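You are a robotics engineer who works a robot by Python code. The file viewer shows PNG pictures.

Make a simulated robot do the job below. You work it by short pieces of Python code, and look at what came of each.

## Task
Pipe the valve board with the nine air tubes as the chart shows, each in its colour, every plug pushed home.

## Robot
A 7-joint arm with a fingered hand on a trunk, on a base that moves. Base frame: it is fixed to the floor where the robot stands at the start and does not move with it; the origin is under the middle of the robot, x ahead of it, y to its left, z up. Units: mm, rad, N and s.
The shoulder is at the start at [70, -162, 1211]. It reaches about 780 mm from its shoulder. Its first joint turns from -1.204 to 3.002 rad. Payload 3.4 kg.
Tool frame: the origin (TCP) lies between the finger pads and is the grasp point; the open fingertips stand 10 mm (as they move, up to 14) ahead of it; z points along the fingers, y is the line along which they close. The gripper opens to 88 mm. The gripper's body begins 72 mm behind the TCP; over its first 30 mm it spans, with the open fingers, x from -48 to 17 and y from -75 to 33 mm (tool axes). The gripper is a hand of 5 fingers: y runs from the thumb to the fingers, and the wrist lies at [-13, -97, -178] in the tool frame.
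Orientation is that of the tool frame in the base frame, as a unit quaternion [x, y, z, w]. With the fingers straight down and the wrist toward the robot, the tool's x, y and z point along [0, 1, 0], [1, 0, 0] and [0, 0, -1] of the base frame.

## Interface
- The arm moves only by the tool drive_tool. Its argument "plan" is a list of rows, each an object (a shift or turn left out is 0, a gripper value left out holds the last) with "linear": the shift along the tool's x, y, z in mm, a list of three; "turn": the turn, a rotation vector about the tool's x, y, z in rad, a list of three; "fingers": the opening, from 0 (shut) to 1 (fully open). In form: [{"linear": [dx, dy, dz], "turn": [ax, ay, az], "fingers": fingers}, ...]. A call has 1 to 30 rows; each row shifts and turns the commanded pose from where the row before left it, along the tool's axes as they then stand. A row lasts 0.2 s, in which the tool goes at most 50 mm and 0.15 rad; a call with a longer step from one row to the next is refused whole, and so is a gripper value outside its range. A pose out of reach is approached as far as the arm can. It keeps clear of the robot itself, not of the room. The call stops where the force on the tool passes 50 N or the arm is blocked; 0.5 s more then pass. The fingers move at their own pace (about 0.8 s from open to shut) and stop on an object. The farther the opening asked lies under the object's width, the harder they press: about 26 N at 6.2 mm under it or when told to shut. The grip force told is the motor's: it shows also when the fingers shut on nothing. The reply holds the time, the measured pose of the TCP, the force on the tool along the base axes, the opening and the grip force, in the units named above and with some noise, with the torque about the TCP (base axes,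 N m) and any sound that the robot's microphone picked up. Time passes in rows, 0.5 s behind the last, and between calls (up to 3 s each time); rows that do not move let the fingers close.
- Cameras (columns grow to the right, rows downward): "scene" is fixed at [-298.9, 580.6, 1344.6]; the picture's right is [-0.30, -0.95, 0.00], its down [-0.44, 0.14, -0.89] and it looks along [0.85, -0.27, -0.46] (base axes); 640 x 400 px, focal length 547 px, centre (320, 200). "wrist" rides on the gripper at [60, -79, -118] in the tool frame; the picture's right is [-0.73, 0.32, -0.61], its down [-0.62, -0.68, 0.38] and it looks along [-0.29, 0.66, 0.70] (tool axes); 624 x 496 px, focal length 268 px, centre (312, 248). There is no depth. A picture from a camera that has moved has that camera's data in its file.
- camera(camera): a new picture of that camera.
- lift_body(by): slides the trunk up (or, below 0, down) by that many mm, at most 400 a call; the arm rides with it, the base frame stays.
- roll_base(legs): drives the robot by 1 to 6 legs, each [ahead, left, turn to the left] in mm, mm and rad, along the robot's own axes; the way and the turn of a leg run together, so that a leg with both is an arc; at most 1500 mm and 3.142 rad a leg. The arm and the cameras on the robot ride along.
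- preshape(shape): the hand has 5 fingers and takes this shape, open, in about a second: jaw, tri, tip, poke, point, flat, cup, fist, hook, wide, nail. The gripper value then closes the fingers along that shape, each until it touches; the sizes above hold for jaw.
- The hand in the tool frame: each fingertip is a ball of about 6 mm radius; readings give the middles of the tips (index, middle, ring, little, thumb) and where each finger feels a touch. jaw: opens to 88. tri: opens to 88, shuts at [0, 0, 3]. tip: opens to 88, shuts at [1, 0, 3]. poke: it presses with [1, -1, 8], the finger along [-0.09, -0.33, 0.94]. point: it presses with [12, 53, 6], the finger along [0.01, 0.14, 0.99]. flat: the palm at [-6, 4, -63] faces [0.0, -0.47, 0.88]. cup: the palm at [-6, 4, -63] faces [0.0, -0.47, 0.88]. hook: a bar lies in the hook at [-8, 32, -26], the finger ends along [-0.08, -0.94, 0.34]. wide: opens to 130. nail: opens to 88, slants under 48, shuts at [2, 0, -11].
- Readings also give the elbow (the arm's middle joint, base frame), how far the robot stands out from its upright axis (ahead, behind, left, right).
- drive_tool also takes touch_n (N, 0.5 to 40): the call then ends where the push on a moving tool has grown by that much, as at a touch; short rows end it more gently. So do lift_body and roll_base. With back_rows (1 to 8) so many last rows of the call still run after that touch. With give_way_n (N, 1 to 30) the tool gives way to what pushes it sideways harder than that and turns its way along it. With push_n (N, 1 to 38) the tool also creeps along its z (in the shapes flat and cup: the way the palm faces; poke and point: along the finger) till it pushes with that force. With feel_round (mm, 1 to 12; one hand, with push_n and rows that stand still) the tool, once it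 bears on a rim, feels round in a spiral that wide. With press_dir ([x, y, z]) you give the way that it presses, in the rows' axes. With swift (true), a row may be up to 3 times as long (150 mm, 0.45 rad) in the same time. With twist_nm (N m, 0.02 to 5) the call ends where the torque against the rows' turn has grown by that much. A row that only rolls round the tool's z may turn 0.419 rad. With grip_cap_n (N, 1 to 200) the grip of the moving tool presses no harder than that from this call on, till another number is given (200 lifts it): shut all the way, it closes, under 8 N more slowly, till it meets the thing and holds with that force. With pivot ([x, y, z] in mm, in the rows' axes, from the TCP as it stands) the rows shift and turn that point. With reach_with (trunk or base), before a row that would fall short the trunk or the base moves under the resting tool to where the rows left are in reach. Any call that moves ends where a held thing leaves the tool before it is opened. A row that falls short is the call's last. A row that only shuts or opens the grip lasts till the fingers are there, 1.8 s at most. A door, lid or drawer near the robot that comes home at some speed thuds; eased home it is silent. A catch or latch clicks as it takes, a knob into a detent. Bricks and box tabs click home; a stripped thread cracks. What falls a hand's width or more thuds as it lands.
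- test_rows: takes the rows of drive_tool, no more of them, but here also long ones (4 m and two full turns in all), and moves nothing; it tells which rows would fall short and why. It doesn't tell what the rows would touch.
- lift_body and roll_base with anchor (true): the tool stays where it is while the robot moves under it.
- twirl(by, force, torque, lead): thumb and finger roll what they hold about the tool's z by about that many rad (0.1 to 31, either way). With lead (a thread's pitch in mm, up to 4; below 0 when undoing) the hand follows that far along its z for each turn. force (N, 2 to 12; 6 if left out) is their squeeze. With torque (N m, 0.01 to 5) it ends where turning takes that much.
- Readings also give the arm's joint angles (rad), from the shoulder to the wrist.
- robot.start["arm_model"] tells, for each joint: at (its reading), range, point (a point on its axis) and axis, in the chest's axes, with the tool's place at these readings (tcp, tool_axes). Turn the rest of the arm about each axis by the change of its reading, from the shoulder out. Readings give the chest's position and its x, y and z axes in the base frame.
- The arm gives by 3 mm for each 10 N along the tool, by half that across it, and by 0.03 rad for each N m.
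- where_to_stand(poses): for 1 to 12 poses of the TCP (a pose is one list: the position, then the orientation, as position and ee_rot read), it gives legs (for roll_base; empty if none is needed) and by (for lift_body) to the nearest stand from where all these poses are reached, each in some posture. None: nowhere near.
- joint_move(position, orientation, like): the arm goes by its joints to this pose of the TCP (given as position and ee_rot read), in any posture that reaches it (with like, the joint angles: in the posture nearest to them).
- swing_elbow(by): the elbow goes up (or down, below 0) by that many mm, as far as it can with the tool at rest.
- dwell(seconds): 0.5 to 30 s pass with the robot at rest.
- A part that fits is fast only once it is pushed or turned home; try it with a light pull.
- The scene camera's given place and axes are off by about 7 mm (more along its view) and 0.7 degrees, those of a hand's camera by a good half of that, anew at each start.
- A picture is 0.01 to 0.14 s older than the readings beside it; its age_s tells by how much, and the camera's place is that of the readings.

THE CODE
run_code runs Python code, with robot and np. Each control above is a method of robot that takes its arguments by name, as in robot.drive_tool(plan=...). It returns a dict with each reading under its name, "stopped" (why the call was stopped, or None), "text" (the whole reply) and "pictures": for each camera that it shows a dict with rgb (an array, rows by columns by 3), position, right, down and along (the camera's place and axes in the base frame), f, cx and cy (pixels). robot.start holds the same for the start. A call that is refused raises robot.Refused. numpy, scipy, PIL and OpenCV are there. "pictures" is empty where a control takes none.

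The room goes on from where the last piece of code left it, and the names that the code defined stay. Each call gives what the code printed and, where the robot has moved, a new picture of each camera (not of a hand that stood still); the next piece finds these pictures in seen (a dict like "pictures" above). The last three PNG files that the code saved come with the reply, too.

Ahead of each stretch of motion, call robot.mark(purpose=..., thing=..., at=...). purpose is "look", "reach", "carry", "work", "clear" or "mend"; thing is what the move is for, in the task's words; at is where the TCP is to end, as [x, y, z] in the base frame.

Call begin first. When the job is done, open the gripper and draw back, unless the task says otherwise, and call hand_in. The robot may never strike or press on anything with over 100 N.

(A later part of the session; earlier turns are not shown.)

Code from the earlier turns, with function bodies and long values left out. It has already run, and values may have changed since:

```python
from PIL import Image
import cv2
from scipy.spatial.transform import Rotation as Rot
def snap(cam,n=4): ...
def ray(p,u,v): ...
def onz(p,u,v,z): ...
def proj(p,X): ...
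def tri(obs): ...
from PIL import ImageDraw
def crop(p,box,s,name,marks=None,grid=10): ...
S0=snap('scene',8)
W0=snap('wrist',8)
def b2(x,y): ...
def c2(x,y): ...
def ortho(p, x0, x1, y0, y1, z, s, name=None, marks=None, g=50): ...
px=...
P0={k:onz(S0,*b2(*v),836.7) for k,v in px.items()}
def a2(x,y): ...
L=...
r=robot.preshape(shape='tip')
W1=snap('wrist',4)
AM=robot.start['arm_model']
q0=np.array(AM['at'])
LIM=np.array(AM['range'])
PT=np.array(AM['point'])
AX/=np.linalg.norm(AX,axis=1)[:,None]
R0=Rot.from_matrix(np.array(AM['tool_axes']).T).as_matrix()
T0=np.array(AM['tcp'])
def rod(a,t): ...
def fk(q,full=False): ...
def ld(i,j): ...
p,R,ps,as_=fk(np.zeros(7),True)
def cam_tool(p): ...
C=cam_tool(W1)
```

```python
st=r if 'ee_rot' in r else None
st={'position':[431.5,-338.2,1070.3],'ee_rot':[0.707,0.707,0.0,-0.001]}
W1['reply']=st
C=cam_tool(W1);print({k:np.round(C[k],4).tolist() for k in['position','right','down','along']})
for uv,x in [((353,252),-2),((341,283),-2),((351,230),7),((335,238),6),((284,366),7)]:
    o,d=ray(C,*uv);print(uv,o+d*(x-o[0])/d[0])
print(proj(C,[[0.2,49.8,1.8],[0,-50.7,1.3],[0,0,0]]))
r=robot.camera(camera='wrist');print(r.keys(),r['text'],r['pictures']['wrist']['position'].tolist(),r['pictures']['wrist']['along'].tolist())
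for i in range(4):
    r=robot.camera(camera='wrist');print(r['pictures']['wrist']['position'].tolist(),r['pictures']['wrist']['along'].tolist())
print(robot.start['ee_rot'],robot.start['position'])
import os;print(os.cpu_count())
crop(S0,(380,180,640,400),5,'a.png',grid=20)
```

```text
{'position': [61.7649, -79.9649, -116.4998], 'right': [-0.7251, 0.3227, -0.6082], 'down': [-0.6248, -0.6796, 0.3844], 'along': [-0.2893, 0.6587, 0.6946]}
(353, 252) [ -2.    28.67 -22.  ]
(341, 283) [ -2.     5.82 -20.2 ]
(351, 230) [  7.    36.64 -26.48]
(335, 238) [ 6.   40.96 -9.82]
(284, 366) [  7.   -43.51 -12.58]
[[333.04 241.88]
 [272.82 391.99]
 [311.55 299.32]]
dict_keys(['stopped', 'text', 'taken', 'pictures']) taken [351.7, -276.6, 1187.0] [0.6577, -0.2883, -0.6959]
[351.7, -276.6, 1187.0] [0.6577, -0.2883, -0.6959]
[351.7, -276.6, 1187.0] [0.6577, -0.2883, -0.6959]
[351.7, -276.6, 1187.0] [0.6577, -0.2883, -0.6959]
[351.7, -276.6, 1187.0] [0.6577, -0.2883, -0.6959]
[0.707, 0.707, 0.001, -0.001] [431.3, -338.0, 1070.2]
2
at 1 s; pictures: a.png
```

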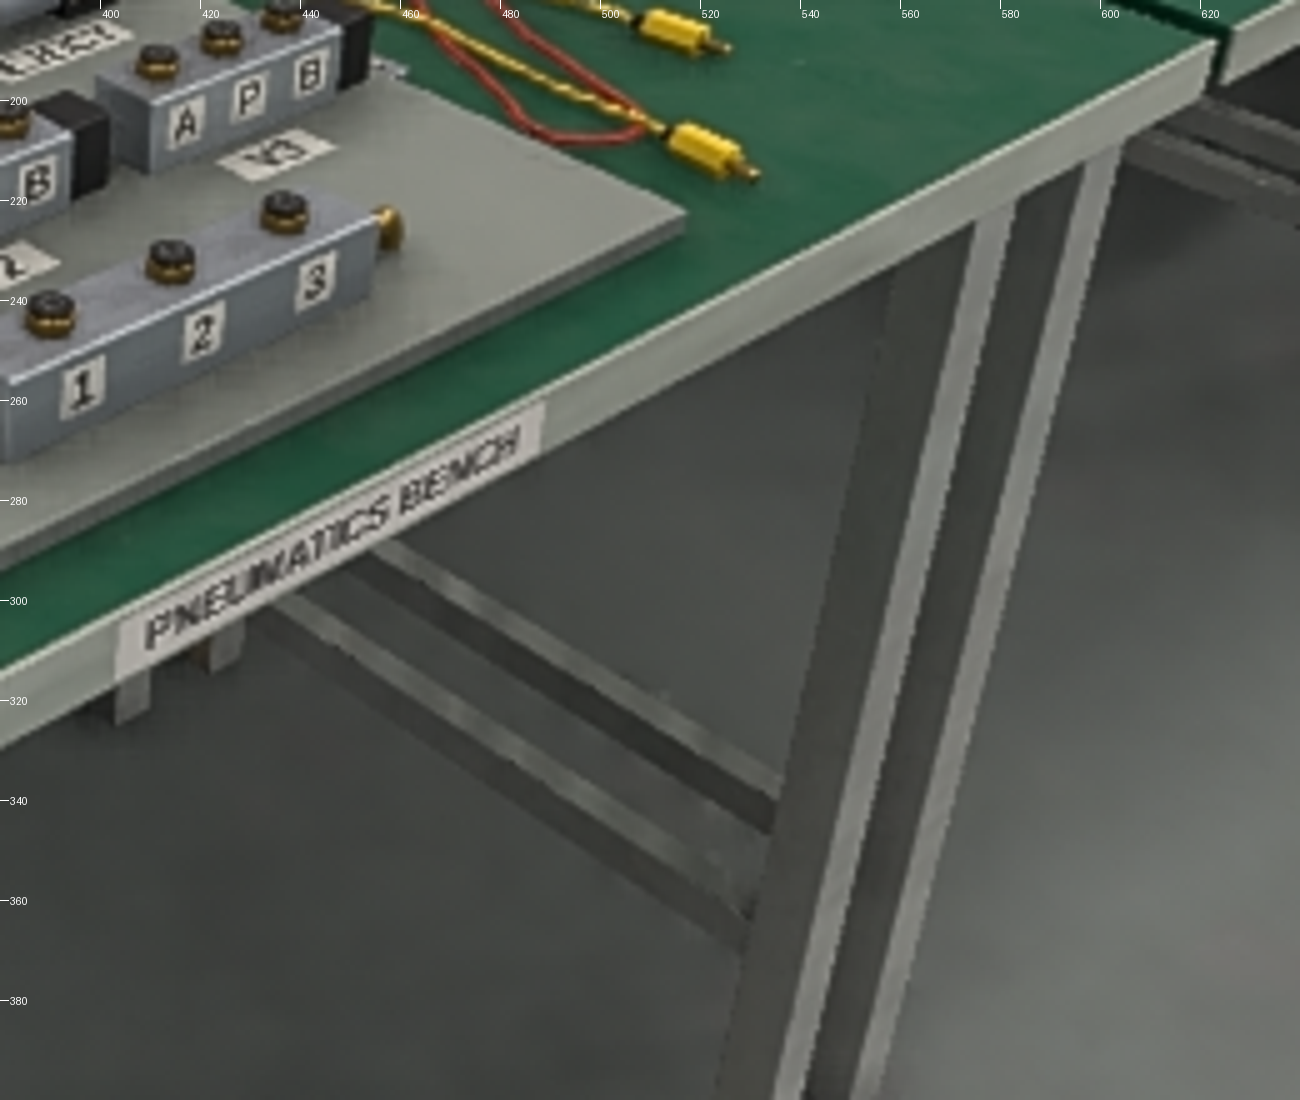

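```python
TH=np.radians(19.6)
Nb=np.array([np.cos(TH),np.sin(TH),0]);Tb=np.array([-np.sin(TH),np.cos(TH),0]);UP=np.array([0,0,1.])
BM=np.array([Nb,Tb,UP]).T
def toB(p): return np.asarray(p,float)@BM
def frB(p): return BM@np.asarray(p,float)
SH=np.array([69.7,-159.3,0.3]);WT=np.array([-12.69,-96.92,-177.75]);RT0=fk(np.zeros(7))[1]
RT0=np.array([[0,.7987,-.6017],[1,0,0],[0,-.6017,-.7987]])
E0=np.array([28.5,0,-309.]);F0=np.array([-28.5,0,-261.])
def Ry(t): c,s=np.cos(t),np.sin(t);return np.array([[c,0,s],[0,1,0],[-s,0,c]])
def Rz(t): c,s=np.cos(t),np.sin(t);return np.array([[c,-s,0],[s,c,0],[0,0,1]])
_q4=np.linspace(0.21,2.6,400);_d=np.array([np.linalg.norm(E0+Ry(-t)@F0) for t in _q4])
PSI=np.linspace(-np.pi,np.pi,48,endpoint=False)
def ik_all(p,R):
    w=p+R@WT-SH;d=np.linalg.norm(w)
    if d>_d[0] or d<_d[-1]: return np.zeros((0,7)),np.zeros((0,3))
    q4=np.interp(-d,-_d,_q4);R4=Ry(-q4);w0=E0+R4@F0
    a=w0/np.linalg.norm(w0);b=w/d;c=np.cross(a,b);Ra=rod(c/np.linalg.norm(c),np.arctan2(np.linalg.norm(c),a@b))
    K=np.array([[0,-b[2],b[1]],[b[2],0,-b[0]],[-b[1],b[0],0]])
    Rs=(np.eye(3)+np.sin(PSI)[:,None,None]*K+(1-np.cos(PSI))[:,None,None]*(K@K))@Ra
    el=SH+Rs@E0
    bx=np.arcsin(np.clip(-Rs[:,1,2],-1,1));ay=np.arctan2(Rs[:,0,2],Rs[:,2,2]);cz=np.arctan2(Rs[:,1,0],Rs[:,1,1])
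    Rw=np.transpose(Rs@R4,(0,2,1))@(R@RT0.T)
    by=np.arccos(np.clip(Rw[:,2,2],-1,1));a5=np.arctan2(Rw[:,1,2],Rw[:,0,2]);a7=np.arctan2(Rw[:,2,1],-Rw[:,2,0])
    out=[]
    for s in(0,1):
        sh=np.stack([-ay,-bx,-cz],1) if s==0 else np.stack([-ay+np.pi,-(np.pi-bx),-cz+np.pi],1)
        for t in(0,1):
            wr=np.stack([-a5,-by,-a7],1) if t==0 else np.stack([-a5+np.pi,by,-a7+np.pi],1)
            out.append(np.concatenate([sh,np.full((len(PSI),1),q4),wr],1))
    Q=np.concatenate(out);Q=(Q+np.pi)%(2*np.pi)-np.pi
    return Q,np.tile(el,(4,1))
def margin(Q): return np.minimum(Q-LIM[:,0],LIM[:,1]-Q)
def best(pw,Rw,stand,full=False):
    # stand: X,Y (bench), heading rel. to the bench normal, chest z
    c=frB([stand[0],stand[1],stand[3]]);Rc=Rz(TH+stand[2])
    Q,el=ik_all(Rc.T@(pw-c),Rc.T@Rw)
    if len(Q)==0: return (-9,None,None) if full else -9
    M=margin(Q);M[:,3]=np.minimum(M[:,3],Q[:,3]-0.35)
    m=M.min(1)
    m=np.where((el[:,1]>-150)&(el[:,0]<250),-1,m)
    m=np.where((el[:,2]+stand[3]<930),-1,m)
    i=m.argmax()
    return (m[i],Q[i],el[i]) if full else m[i]
Q,el=ik_all(T0,R0);i=np.abs(Q-q0).max(1).argmin();print(Q[i],q0,fk(Q[i])[0],T0)
def Rpick(s,a=np.pi/4):
    s=np.array([s[0],s[1],0.]);s/=np.linalg.norm(s)
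    z=s*np.sin(a)-UP*np.cos(a);x=s*np.cos(a)+UP*np.sin(a);return np.array([x,np.cross(z,x),z]).T
def Rins(yaw,a=np.pi/4):
    y=Rz(TH+yaw)@np.array([1.,0,0]);h=np.cross(y,UP)
    z=-UP*np.sin(a)+h*np.cos(a);x=-UP*np.cos(a)-h*np.sin(a);return np.array([x,y,z]).T
print(np.linalg.det(Rins(0)),toB(Rins(0).T))
def hd(deg): return np.array([np.cos(np.radians(deg)),np.sin(np.radians(deg)),0])
PL={'Lb1':((358,650),208),'Lb2':((422,645),209),'Lr1':((382,569),215),'Lr2':((444,570),216),'Ly1':((363,454),204),'Ly2':((427,445),205),
'y1':((555,-137),193),'y2':((657,-193),205),'r1':((742,-290),216),'r2':((802,-282),213),'r3':((818,-115),0),'r4':((877,-151),0),'b1':((887,-76),98),'b2':((909,-17),95),'y3':((953,97),97),'y4':((962,175),97),'b3':((850,100),140),'b4':((838,162),130)}
import itertools,time
t=time.time()
for k,(xy,an) in PL.items():
    p=np.array([*xy,791.]);pb=toB(p)
    for X in (120,):
      for a in (30,45):
        R=Rpick(hd(an),np.radians(a))
        res=[(best(p,R,(X,pb[1]+dy,np.radians(h),z)),dy,h,z) for dy in range(-500,501,100) for h in (0,30,60,90) for z in (1050,1150,1250,1350)]
        res.sort(reverse=True);print(k,pb[:2].round(),X,a,[(round(float(x[0]),2),)+x[1:] for x in res[:2]],sum(x[0]>.1 for x in res))
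print(time.time()-t)
```

```text
[-0.25  2.5  -0.35  2.14  1.12 -0.1   1.31] [-0.27  2.55 -0.37  2.14  0.7  -0.05  1.75] [ 431.21 -333.54 -140.07] [ 431.2 -333.2 -140.4]
0.9999999999999999 [[-0.    0.71 -0.71]
 [ 1.   -0.    0.  ]
 [ 0.   -0.71 -0.71]]
Lb1 [555. 492.] 120 30 [(0.71, -300, 90, 1150), (0.69, -200, 60, 1150)] 61
Lb1 [555. 492.] 120 45 [(0.4, -200, 60, 1150), (0.38, -300, 60, 1050)] 27
Lb2 [614. 466.] 120 30 [(0.46, -200, 60, 1150), (0.44, -300, 90, 1150)] 33
Lb2 [614. 466.] 120 45 [(0.15, -200, 60, 1050), (0.11, -100, 60, 1050)] 2
Lr1 [551. 408.] 120 30 [(0.62, -300, 90, 1150), (0.59, -200, 60, 1250)] 57
Lr1 [551. 408.] 120 45 [(0.3, -200, 60, 1150), (0.29, -100, 60, 1150)] 24
Lr2 [609. 388.] 120 30 [(0.39, -200, 60, 1150), (0.35, -100, 60, 1150)] 28
Lr2 [609. 388.] 120 45 [(0.05, -200, 60, 1050), (0.04, -100, 60, 1050)] 0
Ly1 [494. 306.] 120 30 [(0.95, -300, 90, 1250), (0.95, -200, 60, 1250)] 90
Ly1 [494. 306.] 120 45 [(0.68, -200, 60, 1150), (0.67, -300, 90, 1050)] 57
Ly2 [552. 276.] 120 30 [(0.76, -300, 90, 1150), (0.75, -200, 60, 1150)] 65
Ly2 [552. 276.] 120 45 [(0.47, -200, 60, 1150), (0.46, -300, 60, 1050)] 34
y1 [ 477. -315.] 120 30 [(1.02, -400, 90, 1250), (0.98, -300, 60, 1250)] 100
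y1 [ 477. -315.] 120 45 [(0.91, -400, 90, 1150), (0.85, -200, 60, 1250)] 77
y2 [ 554. -402.] 120 30 [(0.75, -300, 90, 1150), (0.74, -200, 60, 1150)] 63
y2 [ 554. -402.] 120 45 [(0.46, -200, 60, 1150), (0.45, -300, 60, 1050)] 31
r1 [ 602. -522.] 120 30 [(0.42, -200, 60, 1150), (0.38, -100, 60, 1150)] 32
r1 [ 602. -522.] 120 45 [(0.08, -200, 60, 1050), (0.07, -100, 60, 1050)] 0
r2 [ 661. -535.] 120 30 [(0.19, -100, 60, 1150), (0.18, -100, 60, 1050)] 7
r2 [ 661. -535.] 120 45 [(-0.18, -100, 60, 1050), (-0.22, -200, 60, 1050)] 0
r3 [ 732. -383.] 120 30 [(0.85, 200, 90, 1050), (0.8, 100, 90, 1150)] 65
r3 [ 732. -383.] 120 45 [(0.9, 300, 90, 1050), (0.81, 500, 30, 1050)] 64
r4 [ 776. -436.] 120 30 [(0.82, 100, 90, 1150), (0.79, 200, 90, 1050)] 51
r4 [ 776. -436.] 120 45 [(0.76, 500, 30, 1050), (0.73, 200, 90, 1050)] 56
b1 [ 810. -369.] 120 30 [(0.95, 100, 30, 1150), (0.94, 200, 30, 1050)] 63
b1 [ 810. -369.] 120 45 [(1.06, 100, 30, 1050), (0.98, 0, 30, 1050)] 56
b2 [ 851. -321.] 120 30 [(0.89, -100, 60, 1150), (0.88, 100, 30, 1050)] 46
b2 [ 851. -321.] 120 45 [(0.98, 0, 30, 1050), (0.92, -100, 60, 1150)] 42
y3 [ 930. -228.] 120 30 [(0.59, -100, 60, 1050), (0.57, 0, 60, 1050)] 11
y3 [ 930. -228.] 120 45 [(0.6, -100, 60, 1050), (0.53, 0, 60, 1050)] 9
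y4 [ 965. -158.] 120 30 [(0.1, -100, 60, 1050), (0.06, 0, 60, 1050)] 0
y4 [ 965. -158.] 120 45 [(0.15, -100, 60, 1050), (-9.0, 500, 90, 1350)] 1
b3 [ 834. -191.] 120 30 [(0.7, -100, 60, 1050), (0.66, -200, 60, 1050)] 16
b3 [ 834. -191.] 120 45 [(0.46, -100, 60, 1050), (0.45, -200, 60, 1050)] 6
b4 [ 844. -128.] 120 30 [(0.82, -100, 60, 1050), (0.76, -200, 60, 1050)] 20
b4 [ 844. -128.] 120 45 [(0.65, -100, 60, 1050), (0.63, -200, 60, 1050)] 12
1.262486457824707
at 1 s; pictures: none, as the robot has not moved
```

```python
jobs={'y12':(['y1','y2'],['EJpull','V2B']),'y12b':(['y1','y2'],['V3B','CLpull']),'y34':(['y3','y4'],['EJpull','V2B']),'b34':(['b3','b4'],['V2P','AIR2']),'b12':(['b1','b2'],['V3P','AIR3']),'r34':(['r3','r4'],['EJpush','V2A']),'r12':(['r1','r2'],['V3A']),'Ly':(['Ly1','Ly2'],['V1B','RAMpull']),'Lr':(['Lr1','Lr2'],['V1A','RAMpush']),'Lb':(['Lb1','Lb2'],['V1P','AIR1'])}
t=time.time()
for j,(pl,po) in jobs.items():
  for X,a in ((130,45),(180,45),(180,38)):
    a=np.radians(a)
    poses=[(np.array([*PL[k][0],791.]),Rpick(hd(PL[k][1]),a)) for k in pl]+[(P0[k]+[0,0,14],Rins(0,a)) for k in po]
    Yc=np.mean([toB(p)[1] for p,_ in poses])
    res=[]
    for Y in range(int(round(Yc/50)*50)-400,int(Yc)+301,50):
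        for h in (15,30,45,60,75,90):
            for z in (1050,1120,1190):
                s_=(X,Y,np.radians(h),z);m=[]
                for p,R in poses:
                    m.append(best(p,R,s_))
                    if m[-1]<-.2:break
                res.append((round(float(min(m)),2),Y,h,z,np.round(m,2).tolist()))
    res.sort(reverse=True);print(j,X,round(np.degrees(a)),res[:2])
print(time.time()-t)
```

```text
y12 130 45 [(0.2, -400, 75, 1120, [0.57, 0.23, 0.4, 0.2]), (0.18, -400, 75, 1190, [0.24, 0.18, 0.45, 0.27])]
y12 180 45 [(0.26, -450, 90, 1050, [0.26, 0.32, 0.46, 0.29]), (0.23, -450, 90, 1120, [0.43, 0.23, 0.47, 0.31])]
y12 180 38 [(0.23, -400, 90, 1050, [0.23, 0.23, 0.47, 0.29]), (0.16, -450, 90, 1120, [0.34, 0.28, 0.47, 0.16])]
y12b 130 45 [(-0.2, 0, 45, 1190, [-0.2]), (-0.2, -150, 45, 1050, [0.28, -0.2])]
y12b 180 45 [(0.03, -200, 60, 1120, [0.47, 0.05, 0.03, 0.16]), (-0.01, -250, 75, 1120, [0.22, -0.01, 0.08, 0.11])]
y12b 180 38 [(0.01, -150, 60, 1120, [0.38, 0.01, 0.04, 0.17]), (-0.0, -150, 60, 1190, [0.02, -0.0, 0.04, 0.2])]
y34 130 45 [(0.17, -350, 75, 1050, [0.68, 0.27, 0.39, 0.17]), (0.16, -200, 75, 1050, [0.43, 0.17, 0.52, 0.16])]
y34 180 45 [(0.31, -450, 90, 1120, [0.76, 0.33, 0.47, 0.31]), (0.29, -450, 90, 1050, [0.71, 0.6, 0.46, 0.29])]
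y34 180 38 [(0.29, -400, 90, 1120, [0.8, 0.45, 0.48, 0.29]), (0.29, -400, 90, 1050, [0.66, 0.66, 0.47, 0.29])]
b34 130 45 [(0.17, -400, 90, 1050, [0.43, 0.62, 0.33, 0.17]), (0.12, -350, 90, 1050, [0.37, 0.63, 0.38, 0.12])]
b34 180 45 [(0.11, -450, 90, 1120, [0.57, 0.76, 0.11, 0.13]), (0.1, -450, 90, 1050, [0.71, 0.76, 0.11, 0.1])]
b34 180 38 [(0.13, -400, 90, 1190, [0.51, 0.62, 0.17, 0.13]), (0.08, -400, 90, 1120, [0.61, 0.85, 0.22, 0.08])]
b12 130 45 [(0.21, -500, 90, 1120, [0.57, 0.76, 0.36, 0.21]), (0.2, -500, 90, 1190, [0.75, 0.74, 0.4, 0.2])]
b12 180 45 [(0.17, -500, 90, 1190, [0.58, 0.73, 0.28, 0.17]), (0.11, -500, 90, 1120, [0.46, 0.65, 0.27, 0.11])]
b12 180 38 [(0.11, -450, 90, 1190, [0.58, 0.68, 0.26, 0.11]), (0.08, -450, 90, 1120, [0.45, 0.7, 0.26, 0.08])]
r34 130 45 [(0.4, -300, 90, 1190, [0.44, 0.44, 0.65, 0.4]), (0.39, -150, 90, 1050, [0.75, 0.89, 0.56, 0.39])]
r34 180 45 [(0.34, -350, 90, 1190, [0.54, 0.52, 0.51, 0.34]), (0.3, -350, 90, 1050, [0.4, 0.57, 0.47, 0.3])]
r34 180 38 [(0.31, -300, 90, 1190, [0.54, 0.53, 0.5, 0.31]), (0.29, -50, 90, 1190, [0.69, 0.41, 0.52, 0.29])]
r12 130 45 [(-0.2, -500, 90, 1050, [-0.2]), (-0.2, -500, 15, 1050, [-0.2])]
r12 180 45 [(-0.04, -500, 60, 1120, [0.22, -0.04, -0.01]), (-0.04, -500, 60, 1050, [0.17, -0.04, -0.03])]
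r12 180 38 [(0.05, -500, 75, 1120, [0.29, 0.05, 0.11]), (0.02, -500, 75, 1190, [0.06, 0.02, 0.03])]
Ly 130 45 [(0.38, 50, 90, 1190, [0.62, 0.39, 0.38, 0.66]), (0.38, 0, 90, 1190, [0.68, 0.42, 0.38, 0.6])]
Ly 180 45 [(0.29, -50, 90, 1120, [0.79, 0.68, 0.29, 0.43]), (0.29, -250, 90, 1050, [0.52, 0.47, 0.29, 0.49])]
Ly 180 38 [(0.31, 450, 45, 1190, [0.59, 0.32, 0.31, 0.68]), (0.3, -250, 90, 1120, [0.62, 0.53, 0.3, 0.48])]
Lr 130 45 [(0.1, 250, 60, 1120, [0.34, 0.1, 0.13, 0.58]), (0.09, 200, 75, 1120, [0.36, 0.09, 0.14, 0.58])]
Lr 180 45 [(0.23, 50, 90, 1120, [0.48, 0.23, 0.25, 0.41]), (0.21, 150, 90, 1190, [0.49, 0.22, 0.21, 0.52])]
Lr 180 38 [(0.29, 100, 90, 1190, [0.65, 0.39, 0.29, 0.59]), (0.28, 50, 90, 1120, [0.63, 0.4, 0.28, 0.45])]
Lb 130 45 [(0.07, 450, 45, 1120, [0.31, 0.07, 0.2, 0.17]), (0.07, 300, 60, 1190, [0.41, 0.1, 0.25, 0.07])]
Lb 180 45 [(0.18, 450, 30, 1190, [0.41, 0.18, 0.23, 0.19]), (0.15, 500, 45, 1120, [0.37, 0.15, 0.15, 0.2])]
Lb 180 38 [(0.28, 500, 30, 1190, [0.47, 0.28, 0.3, 0.33]), (0.26, 550, 45, 1190, [0.46, 0.26, 0.39, 0.3])]
9.43053674697876
at 1 s; pictures: none, as the robot has not moved
```

```python
a=np.radians(42)
for s_ in [(130,-400,75,1120),(130,-400,60,1150),(130,-300,60,1150),(130,-200,60,1150),(130,-200,45,1150),(130,-100,45,1150)]:
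    S=(s_[0],s_[1],np.radians(s_[2]),s_[3]);print(s_)
    for k in ['y1','y2','r3','r4','b1','b2','b3','b4','y3','y4']:
        m,q,e=best(np.array([*PL[k][0],791.]),Rpick(hd(PL[k][1]),a),S,True);print('  ',k,round(float(m),2),end='')
    print()
    for k in ['EJpull','V2B','V3P','AIR3']:
        print('  ',k,[round(float(best(P0[k]+[0,0,14],Rins(np.radians(y),a),S)),2) for y in (-30,0,20,45,70,90,135,180)],best(P0[k]+[0,0,14],Rins(0,a),S,True)[1:])
```

```text
(130, -400, 75, 1120)
   y1 0.52   y2 0.29   r3 0.52   r4 0.67   b1 0.67   b2 0.83   b3 0.37   b4 0.49   y3 0.45   y4 -9.0
   EJpull [0.06, 0.42, 0.35, 0.28, 0.41, 0.5, 0.73, -0.18] (array([ 1.56,  0.02,  2.08,  1.38,  0.19,  0.61, -2.55]), array([ 377.91, -190.68,  -17.54]))
   V2B [-9.0, 0.22, 0.09, 0.04, 0.06, 0.19, 0.58, 0.47] (array([ 1.59, -0.18,  2.28,  1.01, -0.03,  1.15, -2.22]), array([ 377.83, -124.29,  -10.9 ]))
   V3P [0.21, 0.16, 0.09, 0.07, 0.02, 0.11, 0.39, 0.45] (array([ 1.77, -0.23,  2.4 ,  1.68, -0.24,  0.65, -2.05]), array([ 372.75, -106.71,   41.39]))
   AIR3 [-0.07, -0.07, -0.15, -0.12, -0.19, -0.12, 0.14, 0.57] (array([ 1.83, -0.41,  2.63,  1.48,  2.91, -1.04,  1.25]), array([355.15, -48.39,  50.41]))
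(130, -400, 60, 1150)
   y1 0.59   y2 0.38   r3 0.33   r4 0.45   b1 0.74   b2 0.88   b3 0.1   b4 0.19   y3 0.21   y4 -9.0
   EJpull [-9.0, 0.25, 0.15, 0.15, 0.31, 0.61, 0.96, -0.24] (array([ 1.54, -0.15,  2.25,  1.11, -0.1 ,  0.8 , -2.3 ]), array([ 377.74, -133.56,  -26.97]))
   V2B [-9.0, -9.0, -0.01, -0.0, 0.09, 0.25, 0.74, 0.45] (None, None)
   V3P [0.01, -0.04, -0.11, -0.11, -0.07, 0.22, 0.49, 0.46] (array([ 1.74, -0.38,  2.6 ,  1.42,  2.73, -0.85,  1.24]), array([361.59, -56.98,  25.26]))
   AIR3 [-0.35, -0.19, -0.1, -0.08, -0.06, -0.08, 0.31, 0.74] (array([ 1.69, -0.59,  2.68,  1.13,  2.88, -1.24,  1.27]), array([335.21,   1.17,   7.15]))
(130, -300, 60, 1150)
   y1 0.66   y2 0.19   r3 0.41   r4 0.57   b1 0.79   b2 0.78   b3 0.18   b4 0.43   y3 0.32   y4 -9.0
   EJpull [0.3, 0.24, 0.22, 0.15, 0.43, 0.51, 0.79, -0.25] (array([ 1.64, -0.11,  2.32,  1.52, -0.39,  0.43, -2.09]), array([ 379.77, -147.09,    1.46]))
   V2B [-0.12, -0.03, -0.11, -0.07, -0.07, 0.2, 0.53, 0.47] (array([ 1.67, -0.43,  2.48,  1.3 , -0.23,  0.92, -2.04]), array([358.57, -46.08,   5.51]))
   V3P [0.12, -0.0, -0.06, -0.05, -0.01, 0.1, 0.42, 0.4] (array([ 1.78, -0.39,  2.57,  1.84,  2.52, -0.5 ,  1.47]), array([360.11, -57.01,  38.9 ]))
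   AIR3 [-0.12, -0.12, -0.11, -0.16, -0.25, -0.21, 0.11, 0.52] (array([ 1.82,  0.11, -2.65,  1.69, -1.32,  1.53, -1.09]), array([ 375.18, -179.03,   51.16]))
(130, -200, 60, 1150)
   y1 0.39   y2 -0.09   r3 0.56   r4 0.7   b1 0.58   b2 0.69   b3 -9.0   b4 0.4   y3 0.1   y4 -9.0
   EJpull [0.48, 0.33, 0.31, 0.31, 0.42, 0.54, 0.56, -0.47] (array([ 1.53, -0.07,  2.15,  1.76,  0.21,  0.06, -2.65]), array([ 378.74, -160.84,  -27.71]))
   V2B [0.11, -0.01, -0.07, -0.07, -0.02, 0.13, 0.43, 0.38] (array([ 1.78, -0.39,  2.58,  1.75,  2.6 , -0.57,  1.39]), array([359.72, -55.61,  38.13]))
   V3P [0.19, 0.08, 0.04, 0.03, 0.0, 0.08, 0.48, 0.25] (array([ 1.73, -0.31,  2.49,  2.13,  1.65, -0.25,  2.33]), array([368.94, -80.8 ,  24.52]))
   AIR3 [-0.11, -0.11, -0.17, -0.27, -9.0, -9.0, 0.04, 0.42] (array([ 1.84,  0.31, -2.67,  2.09,  1.63, -1.52,  2.34]), array([ 364.25, -240.89,   53.92]))
(130, -200, 45, 1150)
   y1 0.53   y2 -0.02   r3 0.39   r4 0.54   b1 0.81   b2 0.74   b3 -9.0   b4 0.3   y3 -0.0   y4 -9.0
   EJpull [0.27, 0.14, 0.14, 0.1, 0.46, 0.56, 0.65, -9.0] (array([ 1.7 , -0.23,  2.42,  1.62,  2.24, -0.33,  1.45]), array([ 375.16, -107.46,   17.61]))
   V2B [-0.04, -0.11, -0.12, -0.1, -0.08, 0.23, 0.5, 0.4] (array([ 1.8 ,  0.12, -2.68,  1.54,  1.59, -1.49,  1.78]), array([ 375.9 , -183.2 ,   44.58]))
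   V3P [-0.01, -0.13, -0.15, -0.1, 0.05, 0.1, 0.48, 0.23] (array([ 1.85, -0.49,  2.69,  1.98,  1.99, -0.44,  1.93]), array([344.45, -24.27,  51.01]))
   AIR3 [-0.13, -0.08, -0.1, -0.16, -0.35, -0.09, 0.08, 0.49] (array([ 1.86, -0.05, -2.64,  1.92,  1.73, -1.46,  2.18]), array([ 372.06, -129.06,   63.18]))
(130, -100, 45, 1150)
   y1 0.26   y2 -0.37   r3 0.53   r4 0.72   b1 0.32   b2 0.34   b3 -9.0   b4 0.03   y3 -9.0   y4 -9.0
   EJpull [0.35, 0.26, 0.19, 0.31, 0.49, 0.66, 0.37, -9.0] (array([ 1.65, -0.1 ,  2.31,  1.8 ,  1.04, -0.2 ,  2.62]), array([ 379.78, -148.04,    4.67]))
   V2B [-0.02, -0.15, -0.19, -0.14, 0.08, 0.11, 0.47, 0.26] (array([ 1.85, -0.51,  2.71,  1.91,  2.14, -0.49,  1.77]), array([341.91, -19.85,  52.72]))
   V3P [0.1, 0.02, 0.02, 0.02, 0.05, 0.17, 0.61, 0.11] (array([ 1.74, -0.37,  2.55,  2.21,  1.02, -0.4 ,  2.87]), array([363.2 , -62.26,  27.33]))
   AIR3 [-0.12, -0.14, -0.21, -9.0, -9.0, -9.0, 0.1, 0.46] (array([ 1.83,  0.16, -2.7 ,  2.26,  1.5 , -1.49,  2.46]), array([ 373.27, -195.61,   53.39]))
at 1 s; pictures: none, as the robot has not moved
```

```python
a=np.radians(40)
def search(poses,Xs,Ys,hs=(15,30,45,60,75,90),zs=(1050,1120,1190,1260),n=4):
    res=[]
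    for X in Xs:
      for Y in Ys:
        for h in hs:
            for z in zs:
                s_=(X,Y,np.radians(h),z);m=[]
                for p,R in poses:
                    m.append(best(p,R,s_))
                    if m[-1]<-.1:break
                res.append((round(float(min(m)),2),X,Y,h,z,np.round(m,2).tolist()))
    res.sort(reverse=True)
    for x in res[:n]:print('  ',x)
def pk(k,a=a): return (np.array([*PL[k][0],791.]),Rpick(hd(PL[k][1]),a))
def ip(k,y,a=a): return (P0[k]+[0,0,14],Rins(np.radians(y),a))
for X in (130,170):
  for y in (95,115):
    print(X,y)
    search([pk(k) for k in['Lr2','Lb2','Lr1','Lb1','Ly1','Ly2']]+[ip(k,y) for k in['V1A','V1P','V1B','RAMpush','RAMpull','AIR1']],[X],range(-100,500,50),n=2)
    search([pk(k) for k in['Lr2','Lr1']]+[ip(k,y) for k in['V1A','RAMpush']],[X],range(-100,500,50),n=2)
    search([pk(k) for k in['Lb2','Lb1']]+[ip(k,y) for k in['V1P','AIR1']],[X],range(-100,500,50),n=2)
```

```text
130 95
   (0.15, 130, 300, 45, 1120, [0.15, 0.25, 0.36, 0.47, 0.55, 0.34, 0.22, 0.31, 0.41, 0.62, 0.39, 0.16])
   (0.13, 130, 250, 45, 1120, [0.16, 0.21, 0.4, 0.48, 0.61, 0.4, 0.13, 0.19, 0.27, 0.63, 0.53, 0.24])
   (0.18, 130, 250, 60, 1120, [0.2, 0.41, 0.18, 0.37])
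   (0.17, 130, 300, 60, 1050, [0.17, 0.42, 0.18, 0.35])
   (0.19, 130, 250, 45, 1120, [0.21, 0.48, 0.19, 0.24])
   (0.18, 130, 350, 45, 1050, [0.21, 0.44, 0.28, 0.18])
130 115
   (0.14, 130, 200, 45, 1050, [0.14, 0.19, 0.37, 0.43, 0.51, 0.4, 0.14, 0.2, 0.27, 0.57, 0.32, 0.14])
   (0.13, 130, 200, 60, 1050, [0.16, 0.28, 0.38, 0.48, 0.48, 0.5, 0.17, 0.25, 0.27, 0.37, 0.17, 0.13])
   (0.2, 130, 250, 60, 1120, [0.2, 0.41, 0.38, 0.31])
   (0.2, 130, 200, 75, 1050, [0.2, 0.45, 0.22, 0.2])
   (0.23, 130, 250, 45, 1050, [0.24, 0.47, 0.3, 0.23])
   (0.22, 130, 300, 45, 1120, [0.25, 0.47, 0.52, 0.22])
170 95
   (0.2, 170, 350, 30, 1190, [0.2, 0.28, 0.4, 0.5, 0.59, 0.38, 0.36, 0.45, 0.55, 0.59, 0.35, 0.26])
   (0.19, 170, 350, 30, 1120, [0.21, 0.32, 0.4, 0.52, 0.48, 0.36, 0.19, 0.28, 0.39, 0.72, 0.41, 0.36])
   (0.29, 170, 300, 45, 1190, [0.29, 0.5, 0.29, 0.41])
   (0.28, 170, 350, 45, 1190, [0.28, 0.48, 0.39, 0.29])
   (0.29, 170, 400, 30, 1120, [0.31, 0.51, 0.43, 0.29])
   (0.28, 170, 350, 30, 1120, [0.32, 0.52, 0.28, 0.36])
170 115
   (0.22, 170, 200, 45, 1190, [0.26, 0.25, 0.51, 0.53, 0.7, 0.63, 0.3, 0.35, 0.42, 0.55, 0.25, 0.22])
   (0.2, 170, 250, 45, 1120, [0.32, 0.4, 0.5, 0.58, 0.51, 0.51, 0.2, 0.28, 0.37, 0.53, 0.21, 0.21])
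   (0.3, 170, 250, 45, 1190, [0.3, 0.52, 0.37, 0.37])
   (0.28, 170, 300, 45, 1120, [0.28, 0.49, 0.31, 0.34])
   (0.32, 170, 350, 30, 1120, [0.32, 0.52, 0.5, 0.39])
   (0.32, 170, 300, 30, 1120, [0.32, 0.52, 0.37, 0.43])
at 1 s; pictures: none, as the robot has not moved
```

```python
st=None;LOG=[];PICS={'S0':S0,'W0':W0,'W1':W1}
def upd(r,show=True):
    global st
    st={k:v for k,v in r.items() if k!='pictures'};LOG.append(st)
    if show: brief()
    return r
def pose(s=None):
    s=s or st
    return np.array(s['position'],float),Rot.from_quat(s['ee_rot']).as_matrix()
def stand():
    x,y,h=st['robot x, y, heading'];b=toB([x,y,0]);return (b[0],b[1],h-TH,st['chest position'][2])
def brief():
    p,R=pose();q=np.array(st['joint angles'])
    print('t',st['time'],'stop',st['stopped'],'p',p.round(1),'F',st['force'],'open',st['opening'],'grip',st['grip_force'],'q',q.round(2),'marg',margin(q).min().round(2))
def shot(name,cam='wrist',n=4):
    p=snap(cam,n);p['reply']=st;PICS[name]=p;return p
def leg_to(X,Y,hdeg,cur=None):
    x,y,h=cur or st['robot x, y, heading']
    t=frB([X,Y,0])[:2];th=TH+np.radians(hdeg)-h
    d=Rz(-h)[:2,:2]@(t-[x,y])
    V=np.eye(2) if abs(th)<1e-4 else np.array([[np.sin(th),-(1-np.cos(th))],[1-np.cos(th),np.sin(th)]])/th
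    v=np.linalg.solve(V,d);return [float(v[0]),float(v[1]),float(th)]
l=leg_to(85,130,15,(2.5,-2.5,0.001));print(l)
robot.mark(purpose='reach',thing='first plug of the left red air tube',at=[444,570,791])
r=upd(robot.roll_base(legs=[l]));print(r['text']);print(stand())
W2=shot('W2');S2=shot('S2','scene')
crop(W2,(0,0,400,330),4,'a.png',grid=20)
```

```text
[79.3351824037973, 138.48555254163523, 0.602883921190038]
t 3.4 stop None p [ 582.   115.5 1069.2] F [0.1, -0.7, 0.0] open 87.9 grip 0.0 q [-0.27  2.55 -0.37  2.14  0.7  -0.05  1.75] marg 0.02
time: 3.4
position: [582.0, 115.5, 1069.2]
ee_rot: [0.466, 0.885, 0.0, -0.001]
force: [0.1, -0.7, 0.0]
torque: [0.01, -0.02, 0.01]
opening: 87.9
grip_force: 0.0
shape: tip
fingertips: [[0.2, 49.8, 1.8], [-7.5, -3.0, -38.7], [-21.7, -6.4, -46.6], [-30.5, -7.3, -52.5], [0.0, -50.7, 1.3]]
joint angles: [-0.269, 2.546, -0.368, 2.142, 0.705, -0.052, 1.751]
elbow: [362.9, -43.2, 1445.9]
trunk travel left (down, up): [-697.0, 243.0]
robot x, y, heading: [35.2, 149.6, 0.601]
stands out: [489.0, 261.0, 261.0, 418.0]
chest position: [37.1, 147.7, 1211.7]
chest axes: [[0.8245, 0.5658, -0.0006], [-0.5658, 0.8245, 0.0014], [0.0013, -0.0008, 1.0]]
(np.float64(83.343977172751), np.float64(129.12389968177058), np.float64(0.25891546660911136), 1211.7)
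at 3 s; pictures: scene, wrist, a.png
```

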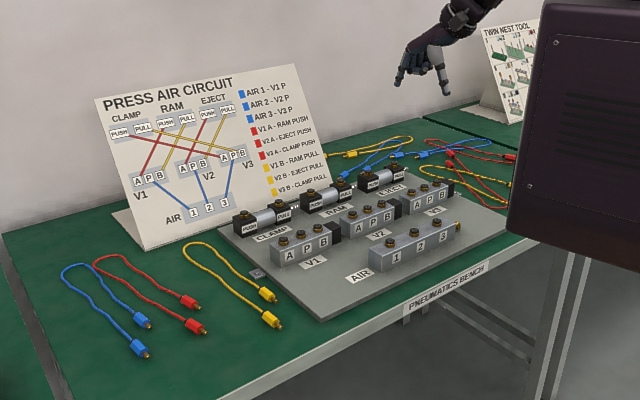

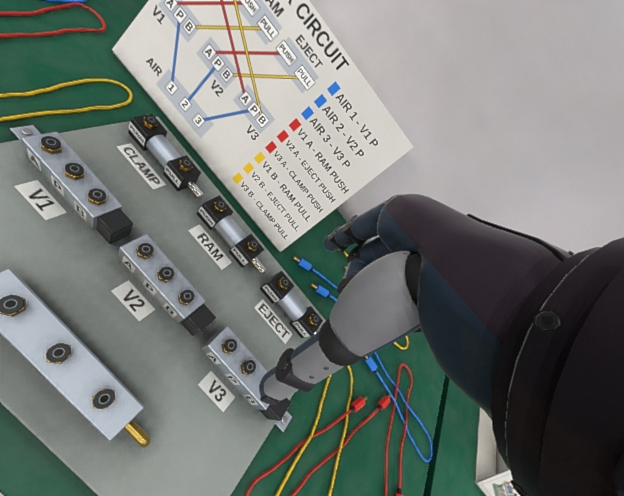

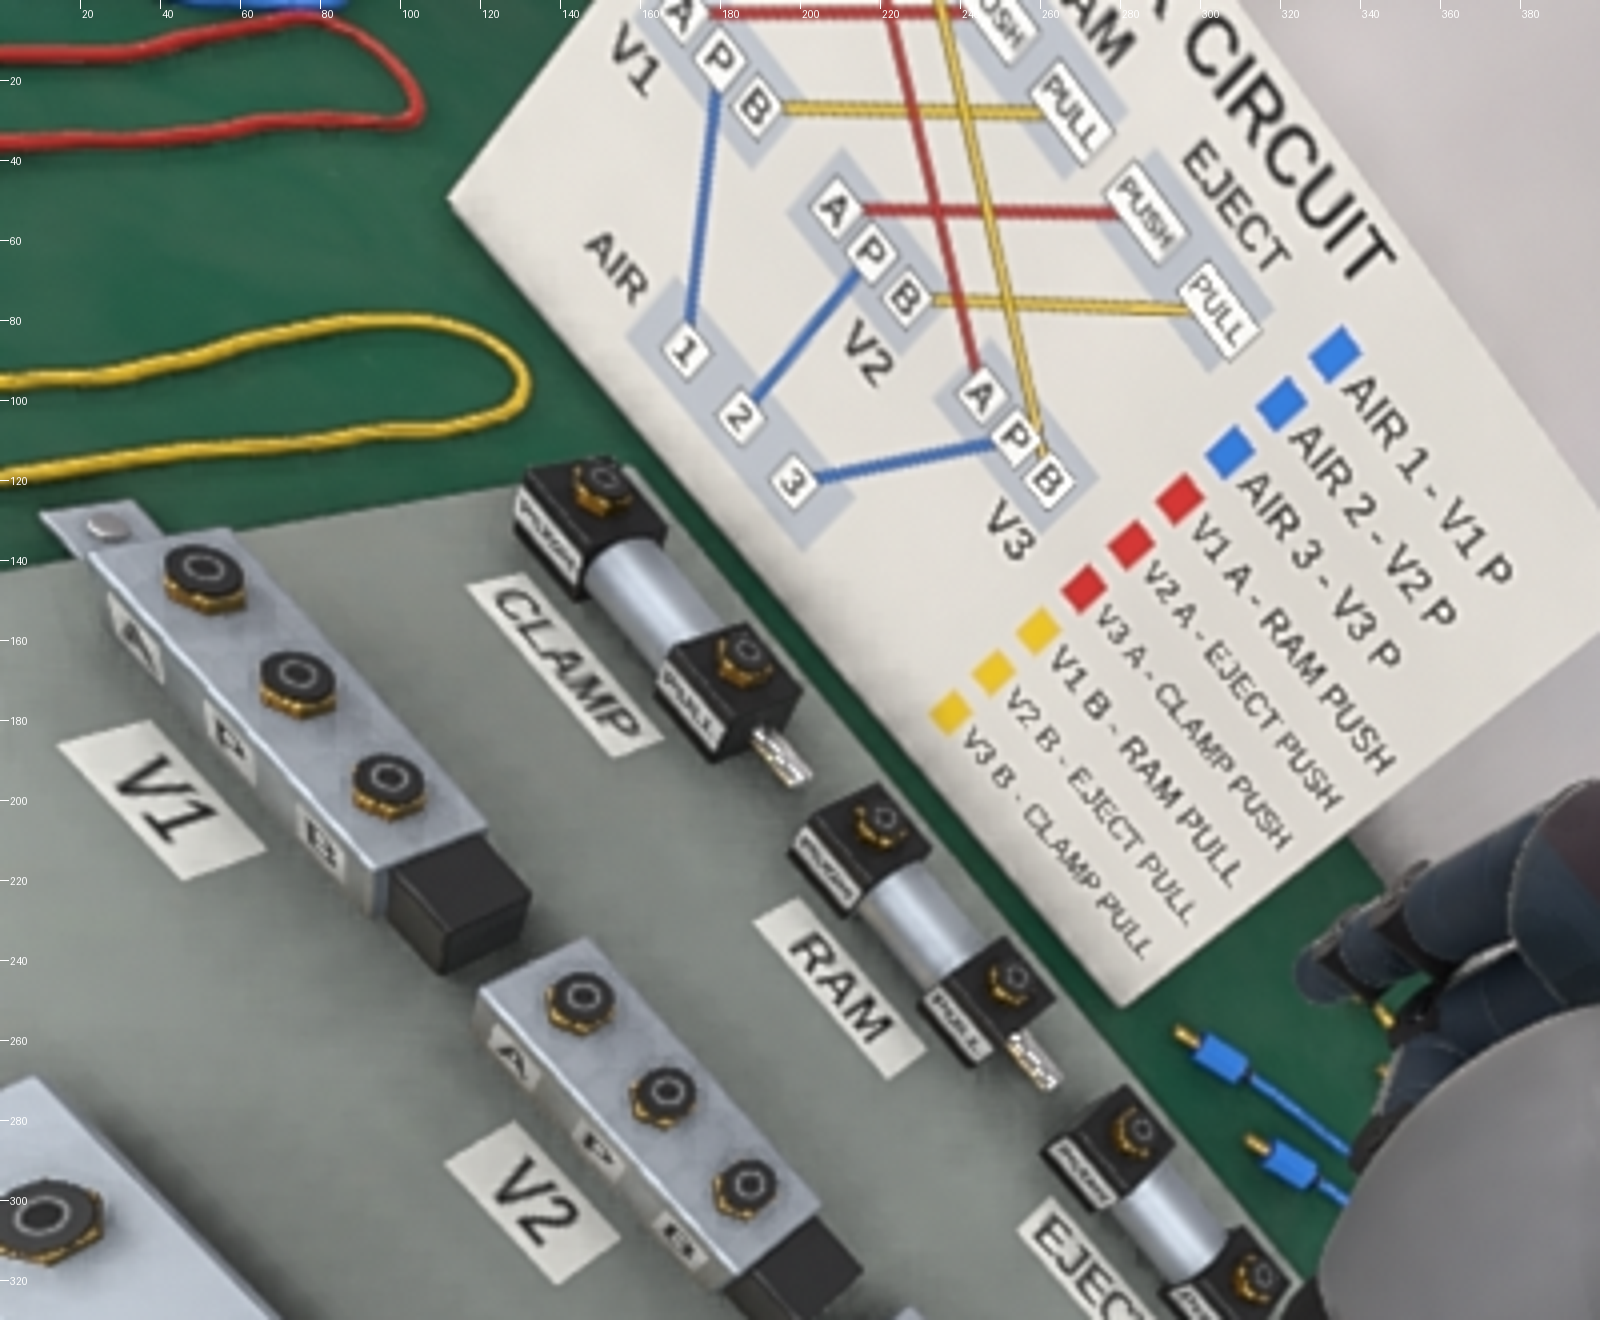

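```python
p,R=pose()
pts=[p,p+R@[61.8,-80,-116.5],p+R@WT]+[p+R@np.array(f) for f in st['fingertips']]
crop(S2,(380,0,520,110),10,'a.png',marks=proj(S2,np.array(pts)),grid=20)
c=np.array(st['chest position']);A=np.array(st['chest axes'])
for yy in (80,100,130,160):
    out=[]
    for uv in [(543,2),(507,232),(640,270)]:
        o,d=ray(S2,*uv);o=A@(o-c);d=A@d;out.append((o+d*(yy-o[1])/d[1]).round())
    print(yy,out)
crop(S2,(470,0,640,400),3,'b.png',grid=20)
crop(W2,(0,250,340,496),5,'c.png',grid=20)
```

```text
80 [array([110.,  80.,  73.]), array([ 105.,   80., -136.]), array([  -9.,   80., -131.])]
100 [array([104., 100.,  76.]), array([  99.,  100., -125.]), array([ -10.,  100., -120.])]
130 [array([ 94., 130.,  79.]), array([  90.,  130., -107.]), array([ -12.,  130., -103.])]
160 [array([ 85., 160.,  83.]), array([ 82., 160., -90.]), array([-13., 160., -86.])]
at 3 s; pictures: a.png, b.png, c.png
```

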